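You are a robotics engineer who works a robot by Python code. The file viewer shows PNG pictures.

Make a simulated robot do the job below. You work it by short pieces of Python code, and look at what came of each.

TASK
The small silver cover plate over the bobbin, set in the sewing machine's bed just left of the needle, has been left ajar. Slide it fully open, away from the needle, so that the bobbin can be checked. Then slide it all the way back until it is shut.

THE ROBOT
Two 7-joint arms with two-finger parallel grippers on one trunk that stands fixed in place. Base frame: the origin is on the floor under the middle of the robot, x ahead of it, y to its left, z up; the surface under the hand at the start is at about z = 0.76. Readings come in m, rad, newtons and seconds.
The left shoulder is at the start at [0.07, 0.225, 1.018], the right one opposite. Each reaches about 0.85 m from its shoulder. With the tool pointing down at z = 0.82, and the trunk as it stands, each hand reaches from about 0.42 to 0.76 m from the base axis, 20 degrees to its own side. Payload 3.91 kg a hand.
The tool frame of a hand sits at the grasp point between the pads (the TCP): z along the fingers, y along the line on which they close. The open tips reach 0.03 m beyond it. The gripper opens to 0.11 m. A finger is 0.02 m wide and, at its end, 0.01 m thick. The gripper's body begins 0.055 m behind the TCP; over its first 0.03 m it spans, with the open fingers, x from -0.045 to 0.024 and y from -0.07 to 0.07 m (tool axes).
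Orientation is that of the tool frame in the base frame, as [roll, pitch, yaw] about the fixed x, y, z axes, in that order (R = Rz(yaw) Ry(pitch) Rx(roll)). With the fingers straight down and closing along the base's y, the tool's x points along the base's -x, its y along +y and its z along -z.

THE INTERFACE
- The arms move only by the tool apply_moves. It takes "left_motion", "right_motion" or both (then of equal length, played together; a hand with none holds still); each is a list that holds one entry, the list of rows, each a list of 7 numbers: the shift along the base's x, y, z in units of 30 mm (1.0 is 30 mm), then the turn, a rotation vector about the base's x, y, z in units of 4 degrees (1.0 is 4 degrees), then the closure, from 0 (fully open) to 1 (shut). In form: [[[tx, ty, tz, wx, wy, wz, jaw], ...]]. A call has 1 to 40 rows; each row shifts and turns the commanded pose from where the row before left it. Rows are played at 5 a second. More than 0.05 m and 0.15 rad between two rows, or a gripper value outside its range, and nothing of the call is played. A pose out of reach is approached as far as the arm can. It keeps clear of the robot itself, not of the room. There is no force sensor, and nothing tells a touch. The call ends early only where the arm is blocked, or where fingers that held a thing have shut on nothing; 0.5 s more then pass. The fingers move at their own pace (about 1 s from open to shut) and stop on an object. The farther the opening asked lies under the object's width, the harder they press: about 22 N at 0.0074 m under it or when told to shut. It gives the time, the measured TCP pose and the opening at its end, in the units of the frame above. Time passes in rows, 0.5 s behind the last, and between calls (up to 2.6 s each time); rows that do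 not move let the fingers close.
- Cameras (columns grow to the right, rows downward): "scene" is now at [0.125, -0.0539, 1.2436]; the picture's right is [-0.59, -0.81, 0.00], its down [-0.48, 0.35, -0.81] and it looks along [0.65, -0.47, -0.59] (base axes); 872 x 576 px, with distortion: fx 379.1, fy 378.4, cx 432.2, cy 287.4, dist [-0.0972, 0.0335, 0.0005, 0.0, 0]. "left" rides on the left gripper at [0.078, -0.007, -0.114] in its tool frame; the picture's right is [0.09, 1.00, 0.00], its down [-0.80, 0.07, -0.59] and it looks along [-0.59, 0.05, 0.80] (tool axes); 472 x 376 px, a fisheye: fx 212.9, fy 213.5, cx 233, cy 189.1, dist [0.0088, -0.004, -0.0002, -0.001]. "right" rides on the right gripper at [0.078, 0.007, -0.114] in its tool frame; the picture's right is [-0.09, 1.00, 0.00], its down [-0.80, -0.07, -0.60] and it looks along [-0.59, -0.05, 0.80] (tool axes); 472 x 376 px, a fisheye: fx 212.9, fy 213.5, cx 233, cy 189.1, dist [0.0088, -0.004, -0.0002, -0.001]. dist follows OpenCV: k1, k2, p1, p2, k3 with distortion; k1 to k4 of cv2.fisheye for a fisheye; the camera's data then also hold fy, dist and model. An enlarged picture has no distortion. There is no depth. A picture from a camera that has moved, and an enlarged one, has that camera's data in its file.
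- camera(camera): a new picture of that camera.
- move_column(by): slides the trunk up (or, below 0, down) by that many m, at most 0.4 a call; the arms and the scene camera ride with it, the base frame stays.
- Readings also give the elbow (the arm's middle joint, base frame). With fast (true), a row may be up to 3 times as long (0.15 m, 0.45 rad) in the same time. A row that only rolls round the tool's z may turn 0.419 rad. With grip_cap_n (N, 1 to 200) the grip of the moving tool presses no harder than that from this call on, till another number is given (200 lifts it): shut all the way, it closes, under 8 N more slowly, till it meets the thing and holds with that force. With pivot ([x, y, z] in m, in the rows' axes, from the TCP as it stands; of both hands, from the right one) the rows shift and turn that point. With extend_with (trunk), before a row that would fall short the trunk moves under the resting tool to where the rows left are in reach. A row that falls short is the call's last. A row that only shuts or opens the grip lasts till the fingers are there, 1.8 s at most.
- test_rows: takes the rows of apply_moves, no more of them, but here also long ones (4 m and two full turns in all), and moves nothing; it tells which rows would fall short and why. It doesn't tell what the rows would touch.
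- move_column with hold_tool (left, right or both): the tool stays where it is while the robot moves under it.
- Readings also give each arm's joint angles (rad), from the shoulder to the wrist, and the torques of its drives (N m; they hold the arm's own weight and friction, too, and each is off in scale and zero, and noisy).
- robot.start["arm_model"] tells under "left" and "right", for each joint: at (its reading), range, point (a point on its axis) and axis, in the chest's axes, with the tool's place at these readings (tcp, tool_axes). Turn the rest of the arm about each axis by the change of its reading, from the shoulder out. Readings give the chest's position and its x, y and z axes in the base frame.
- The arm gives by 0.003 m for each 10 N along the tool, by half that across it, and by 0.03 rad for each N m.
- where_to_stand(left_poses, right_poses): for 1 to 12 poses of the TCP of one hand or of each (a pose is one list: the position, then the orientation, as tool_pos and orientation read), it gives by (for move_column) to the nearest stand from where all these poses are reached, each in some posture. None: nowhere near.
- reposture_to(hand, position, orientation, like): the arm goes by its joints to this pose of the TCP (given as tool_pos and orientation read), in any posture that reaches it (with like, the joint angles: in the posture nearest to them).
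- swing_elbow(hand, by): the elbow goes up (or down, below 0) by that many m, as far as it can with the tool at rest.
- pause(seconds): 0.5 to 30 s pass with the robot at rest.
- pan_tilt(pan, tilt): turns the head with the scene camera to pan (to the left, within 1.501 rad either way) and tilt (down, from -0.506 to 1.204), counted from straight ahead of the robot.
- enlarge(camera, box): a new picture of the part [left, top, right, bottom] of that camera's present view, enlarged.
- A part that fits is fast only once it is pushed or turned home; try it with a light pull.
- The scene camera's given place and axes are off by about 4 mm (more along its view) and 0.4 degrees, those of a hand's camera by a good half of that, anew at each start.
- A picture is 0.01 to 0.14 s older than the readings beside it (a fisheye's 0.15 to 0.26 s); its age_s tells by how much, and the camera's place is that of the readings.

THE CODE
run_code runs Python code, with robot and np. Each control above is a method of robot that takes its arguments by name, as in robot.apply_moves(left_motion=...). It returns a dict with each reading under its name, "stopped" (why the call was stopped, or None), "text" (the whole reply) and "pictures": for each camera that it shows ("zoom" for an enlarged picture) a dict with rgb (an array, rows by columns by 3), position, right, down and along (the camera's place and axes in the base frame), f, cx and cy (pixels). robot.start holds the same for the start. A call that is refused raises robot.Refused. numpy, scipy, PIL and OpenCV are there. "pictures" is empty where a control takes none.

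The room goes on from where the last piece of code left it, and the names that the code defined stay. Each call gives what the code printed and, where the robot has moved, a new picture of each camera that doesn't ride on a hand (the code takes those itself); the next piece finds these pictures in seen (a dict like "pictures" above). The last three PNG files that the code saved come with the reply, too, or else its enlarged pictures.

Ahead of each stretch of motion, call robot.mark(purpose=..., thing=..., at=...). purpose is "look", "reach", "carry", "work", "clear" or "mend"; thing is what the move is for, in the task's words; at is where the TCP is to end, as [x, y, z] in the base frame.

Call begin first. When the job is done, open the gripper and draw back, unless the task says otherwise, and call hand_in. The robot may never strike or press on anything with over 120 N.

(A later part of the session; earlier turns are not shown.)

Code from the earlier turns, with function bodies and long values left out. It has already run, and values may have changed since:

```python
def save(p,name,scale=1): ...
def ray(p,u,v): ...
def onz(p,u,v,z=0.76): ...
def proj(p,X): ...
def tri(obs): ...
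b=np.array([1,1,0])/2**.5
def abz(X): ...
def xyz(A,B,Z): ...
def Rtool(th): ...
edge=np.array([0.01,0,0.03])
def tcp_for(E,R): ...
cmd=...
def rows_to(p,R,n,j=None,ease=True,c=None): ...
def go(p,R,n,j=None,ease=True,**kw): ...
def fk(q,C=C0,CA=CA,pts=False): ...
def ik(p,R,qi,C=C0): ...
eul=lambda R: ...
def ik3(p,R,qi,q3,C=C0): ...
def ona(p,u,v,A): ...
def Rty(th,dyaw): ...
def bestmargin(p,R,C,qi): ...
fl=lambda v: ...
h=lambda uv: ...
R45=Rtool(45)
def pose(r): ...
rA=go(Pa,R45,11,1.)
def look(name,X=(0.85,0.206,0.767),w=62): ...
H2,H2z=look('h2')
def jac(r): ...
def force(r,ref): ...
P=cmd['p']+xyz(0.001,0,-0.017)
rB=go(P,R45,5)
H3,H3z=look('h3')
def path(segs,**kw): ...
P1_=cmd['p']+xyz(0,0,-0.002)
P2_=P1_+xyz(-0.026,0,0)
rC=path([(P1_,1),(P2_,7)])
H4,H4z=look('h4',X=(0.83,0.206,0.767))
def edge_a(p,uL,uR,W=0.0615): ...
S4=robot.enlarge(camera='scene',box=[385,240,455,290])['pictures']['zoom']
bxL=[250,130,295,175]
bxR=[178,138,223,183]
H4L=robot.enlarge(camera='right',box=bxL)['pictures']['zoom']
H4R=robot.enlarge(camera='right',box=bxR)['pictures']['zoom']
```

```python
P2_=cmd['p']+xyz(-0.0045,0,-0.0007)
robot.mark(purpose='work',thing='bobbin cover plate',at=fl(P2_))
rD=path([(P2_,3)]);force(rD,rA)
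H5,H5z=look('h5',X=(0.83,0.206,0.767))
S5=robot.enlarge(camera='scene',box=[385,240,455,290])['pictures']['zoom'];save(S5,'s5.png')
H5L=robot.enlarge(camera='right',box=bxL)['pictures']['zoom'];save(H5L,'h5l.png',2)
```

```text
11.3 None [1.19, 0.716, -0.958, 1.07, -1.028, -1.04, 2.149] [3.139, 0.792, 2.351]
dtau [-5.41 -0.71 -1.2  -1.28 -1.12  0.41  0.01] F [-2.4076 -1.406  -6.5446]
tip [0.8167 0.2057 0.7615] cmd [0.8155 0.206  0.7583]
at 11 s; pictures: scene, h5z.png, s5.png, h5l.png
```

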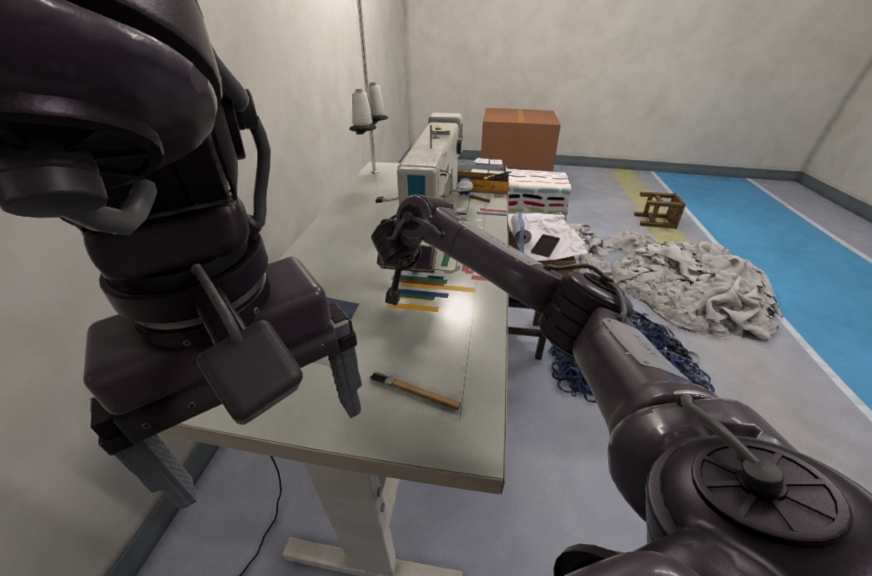

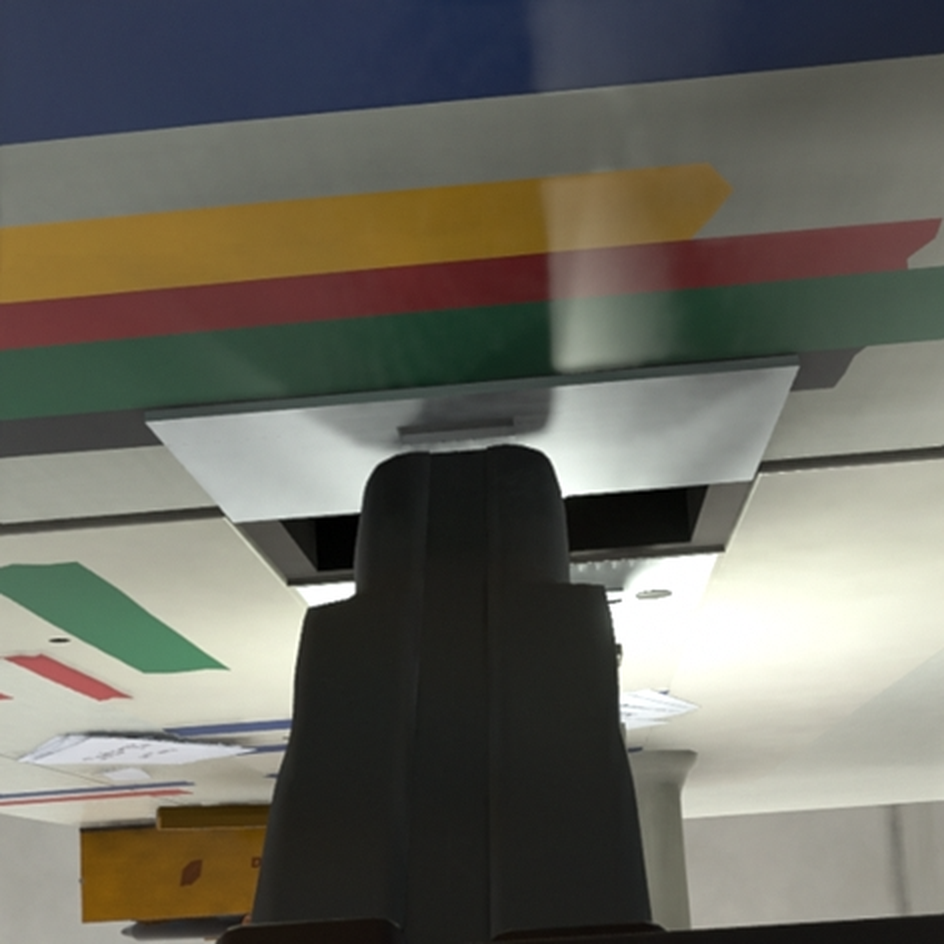

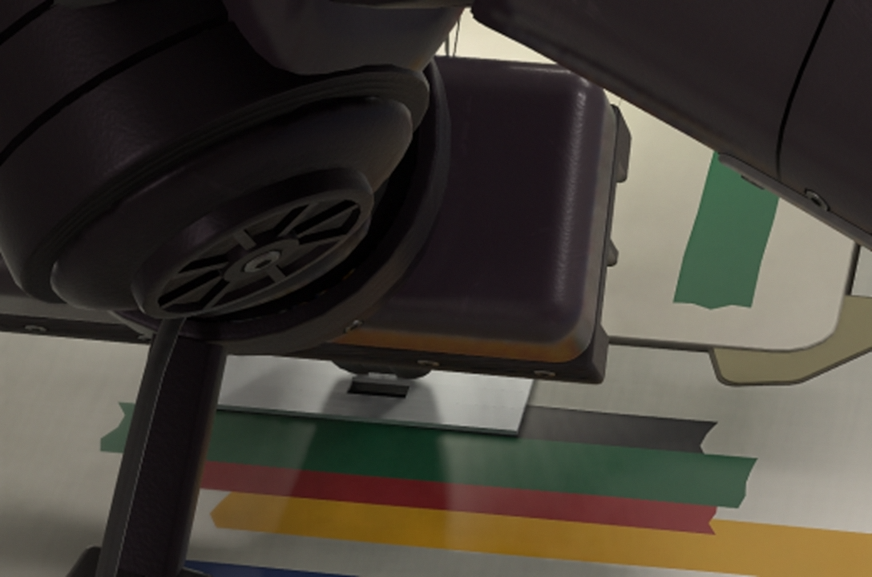

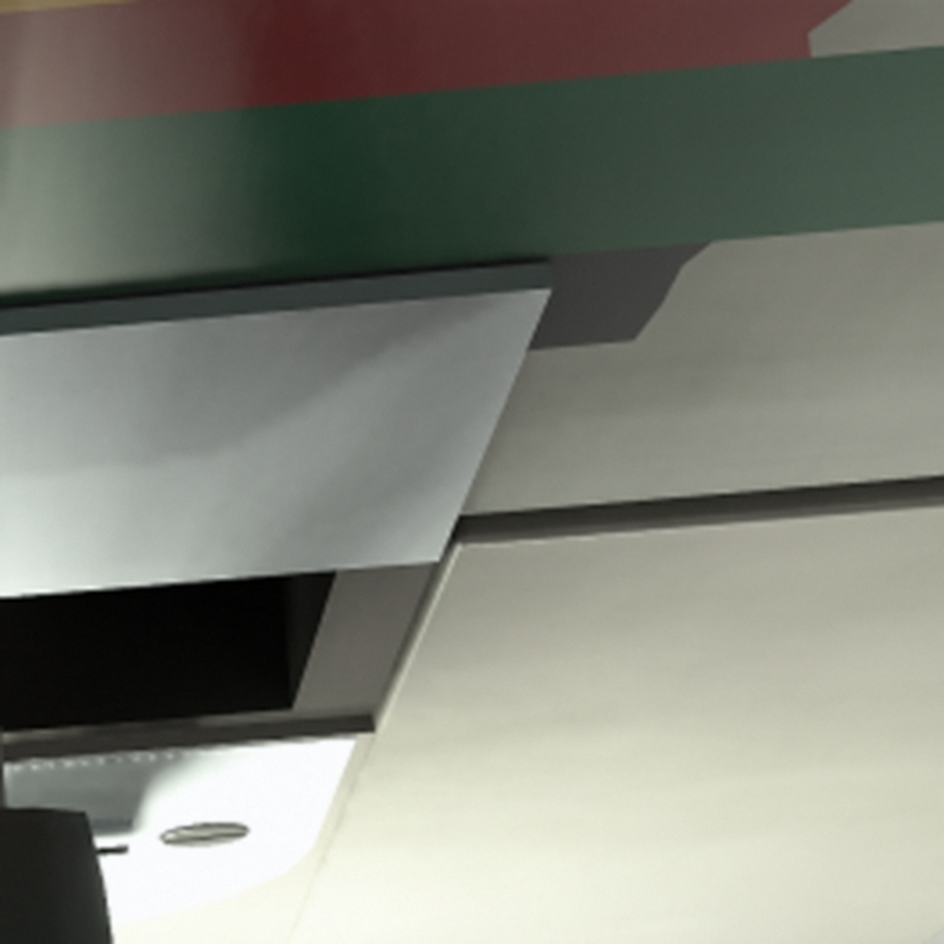

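```python
robot.pause(seconds=1.0)
P3_=cmd['p']+xyz(0.043,0,0)
robot.mark(purpose='work',thing='bobbin cover plate',at=fl(P3_))
rE=path([(P3_,10)]);force(rE,rA)
H6,H6z=look('h6',X=(0.86,0.206,0.767))
H6L=robot.enlarge(camera='right',box=bxL)['pictures']['zoom'];save(H6L,'h6l.png',2)
H6R=robot.enlarge(camera='right',box=bxR)['pictures']['zoom'];save(H6R,'h6r.png',2)
```

```text
14.7 None [1.262, 0.658, -1.009, 0.852, -0.883, -0.941, 1.965] [3.14, 0.785, 2.356]
dtau [-3.5   0.32 -2.12 -1.73 -0.37  0.15  0.01] F [ 3.0705  0.1858 -6.3449]
tip [0.8569 0.2062 0.7615] cmd [0.8585 0.206  0.7583]
at 15 s; pictures: scene, h6z.png, h6l.png, h6r.png
```

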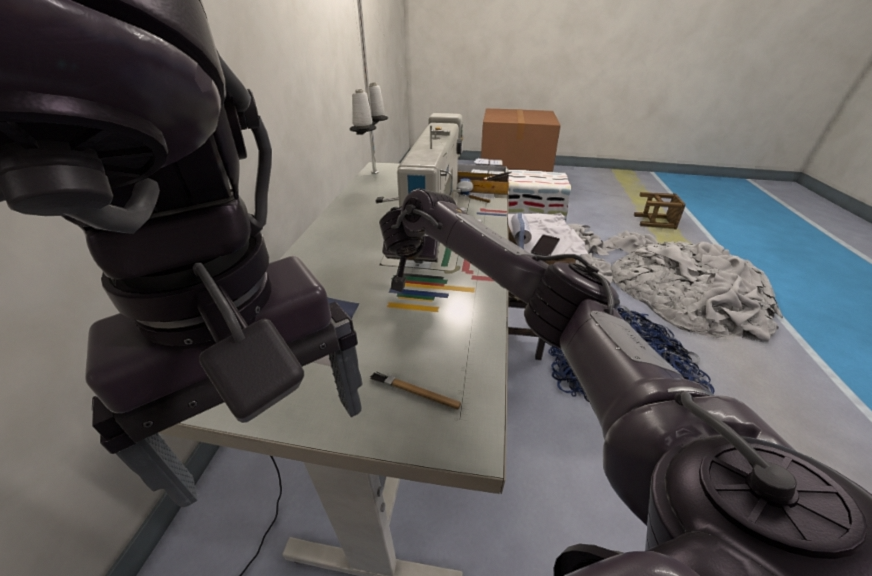

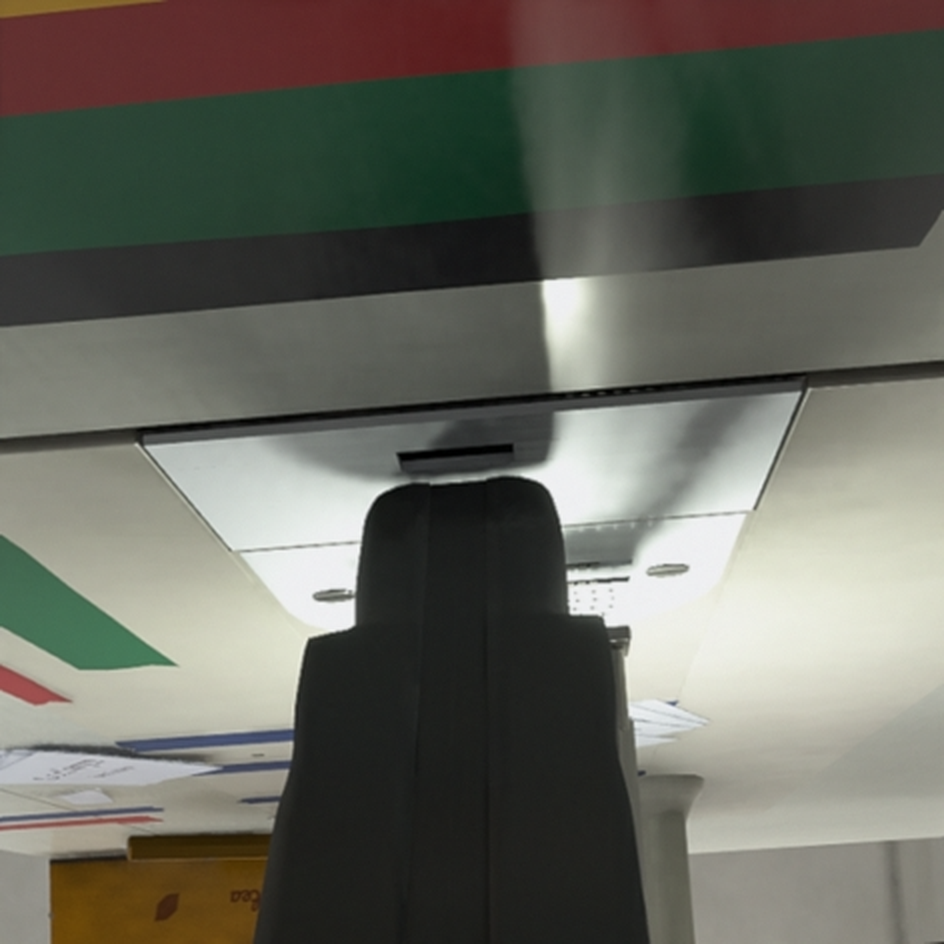

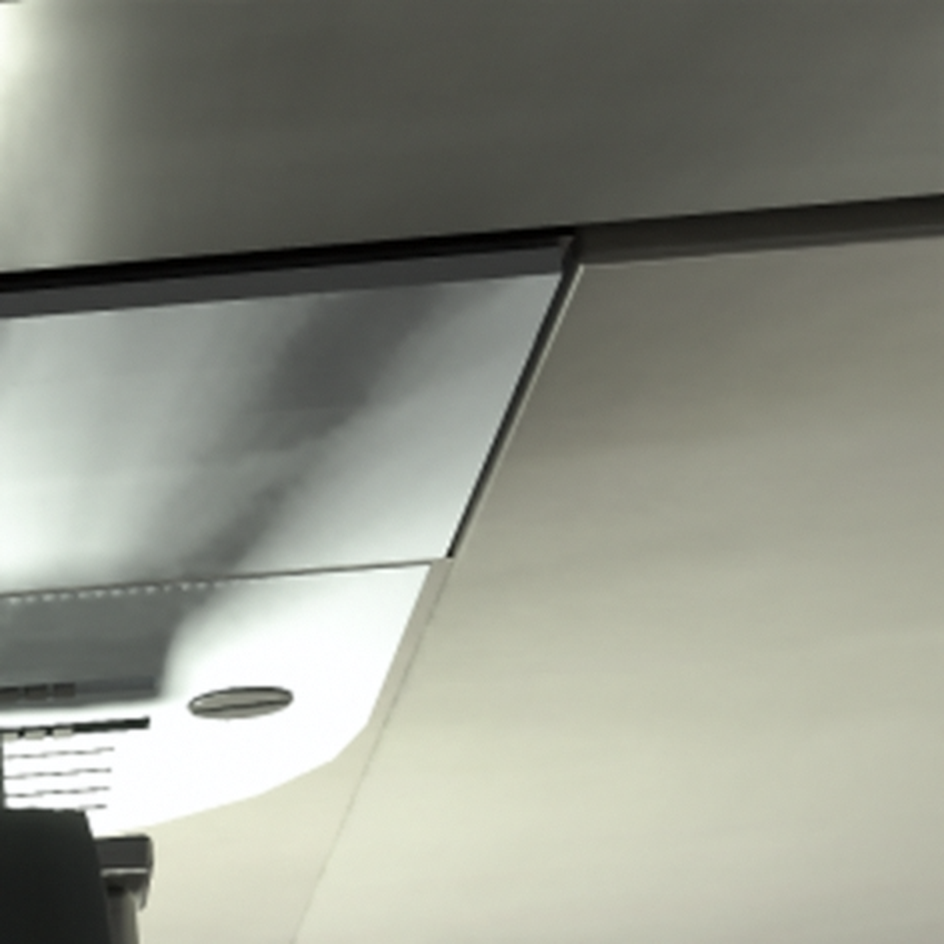

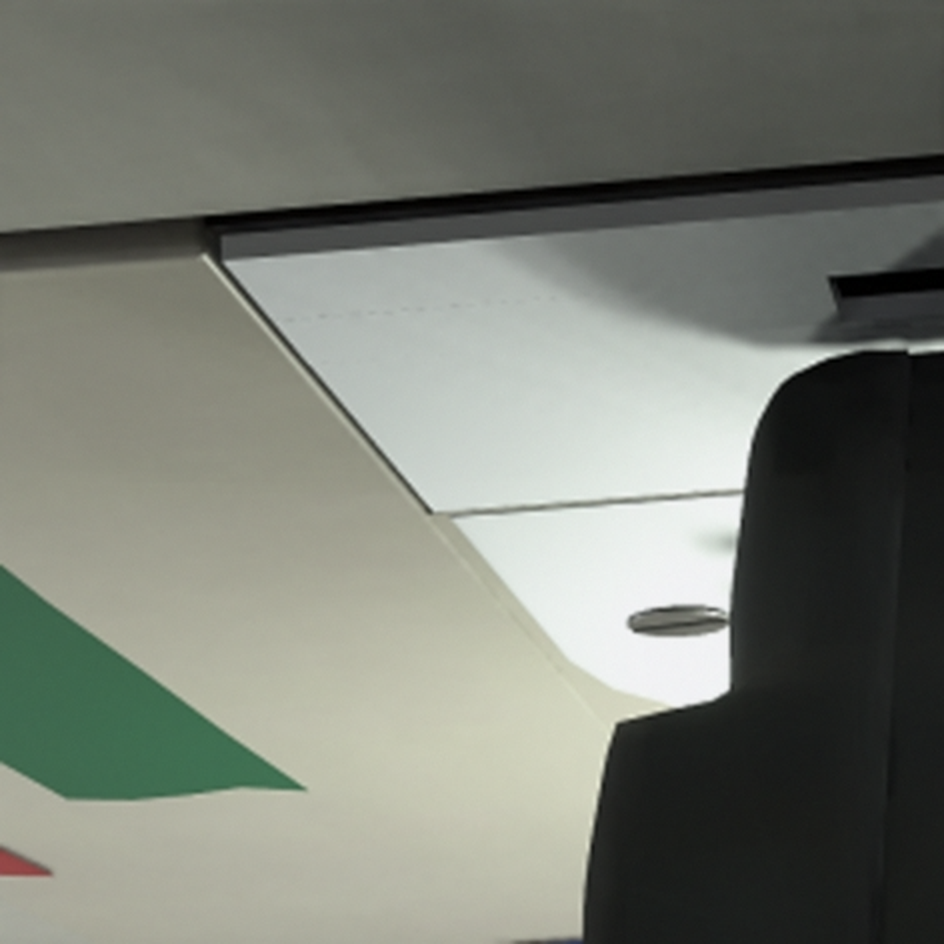

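```python
steps=[(0,0.004,1),(0,0.008,1),(-0.004,0.012,1),(-0.009,0.015,0.8),(-0.013,0.016,0.6),(-0.015,0.015,0.4),(-0.014,0.013,0.2),(-0.011,0.010,0),(-0.007,0.006,0),(-0.003,0.002,0)]
rows=[fl([*(xyz(A,0,Z)/0.03),0,0,0,j]) for A,Z,j in steps]
Pend=cmd['p']+xyz(sum(s[0] for s in steps),0,sum(s[1] for s in steps))
t=robot.test_rows(right_motion=[rows])['text'];print(t,abz(Pend))
if 'every row is in reach' in t:
    robot.mark(purpose='clear',thing='bobbin cover plate',at=fl(Pend))
    rF=robot.apply_moves(right_motion=[rows]);print(rF['text'],rF['stopped']);cmd.update(p=Pend,j=0.)
    H7,H7z=look('h7',X=(0.86,0.206,0.767),w=42)
```

```text
every row is in reach [0.7684 0.206  0.8876]
t: 17.0
left_tool_pos: [0.3049, -0.0413, 1.0268]
left_orientation: [3.138, -0.002, -3.14]
left_finger_gap: 0.1099
left_joint angles: [2.529, 0.161, -1.566, 1.813, -1.463, 0.953, -3.002]
left_joint torques: [10.05, 3.71, 4.78, -4.58, -0.03, -0.2, -0.08]
left_elbow: [0.2437, 0.2536, 1.2623]
right_tool_pos: [0.69, -0.3967, 0.8866]
right_orientation: [3.133, 0.784, 2.351]
right_finger_gap: 0.1096
right_joint angles: [1.134, 0.546, -0.408, 1.14, -1.471, -1.431, 2.201]
right_joint torques: [19.34, 2.9, 4.43, 5.54, 0.61, -0.4, -0.06]
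right_elbow: [0.315, -0.3733, 0.9221]
right joints allow a turn about the tool's z of: [3.491, -5.061]
trunk travel left (down, up): [-0.513, 0.427]
chest position: [0.0041, -0.0021, 1.0179]
chest axes: [[1.0, 0.0, -0.0041], [0.0, 1.0, 0.0015], [0.0041, -0.0015, 1.0]]
head pan, tilt: [-0.627, 0.632] None
at 17 s; pictures: scene, h7.png, h7z.png
```

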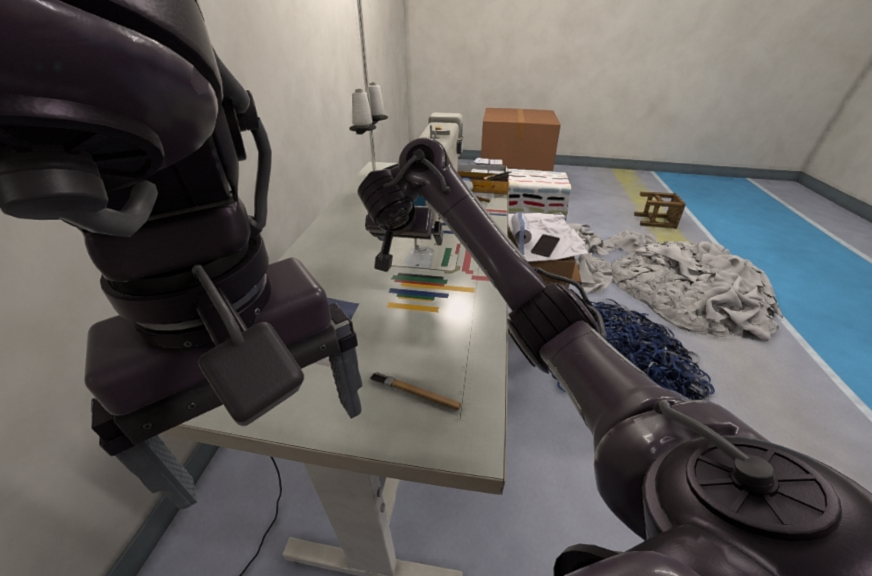

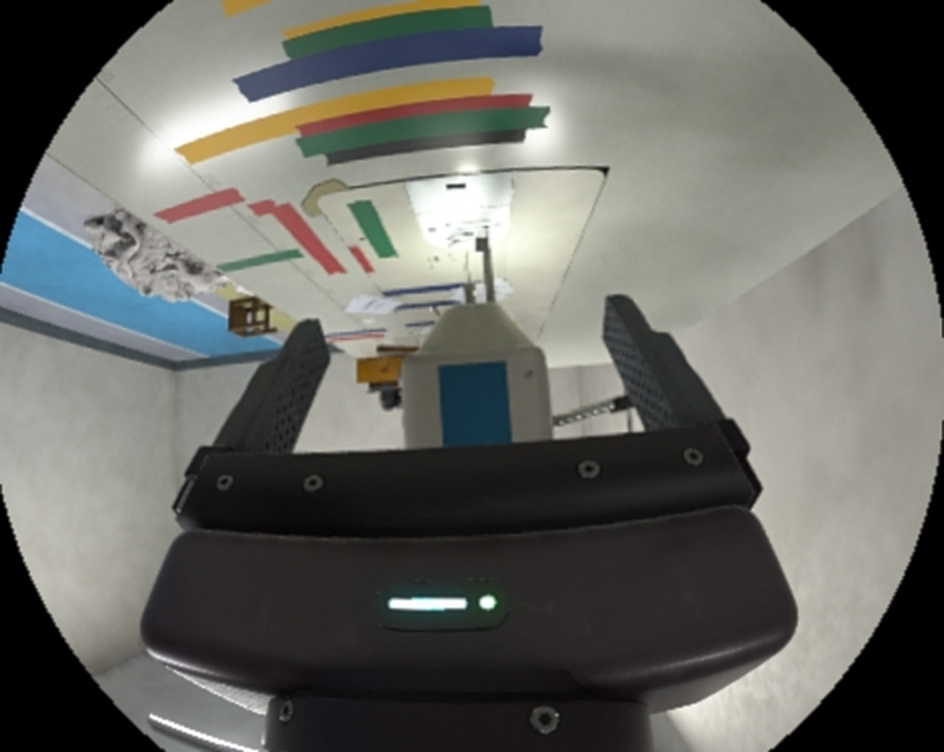

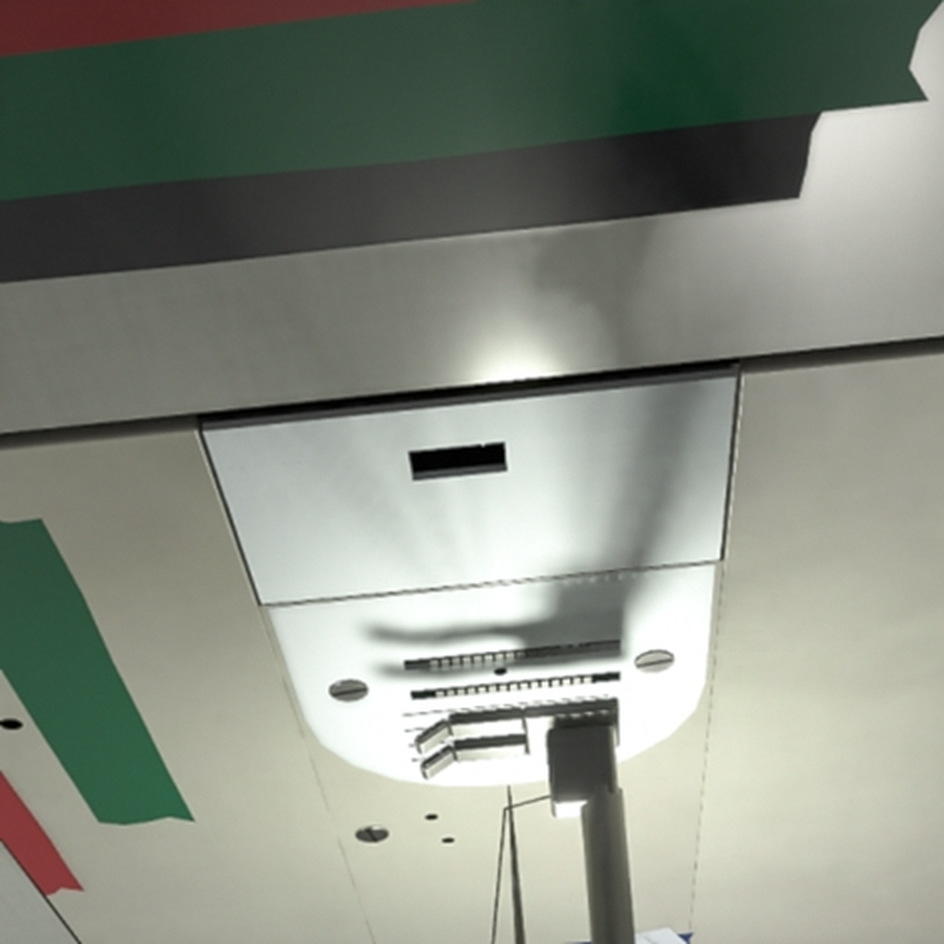

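Request:
hand_in()

```text
Handed in.
```

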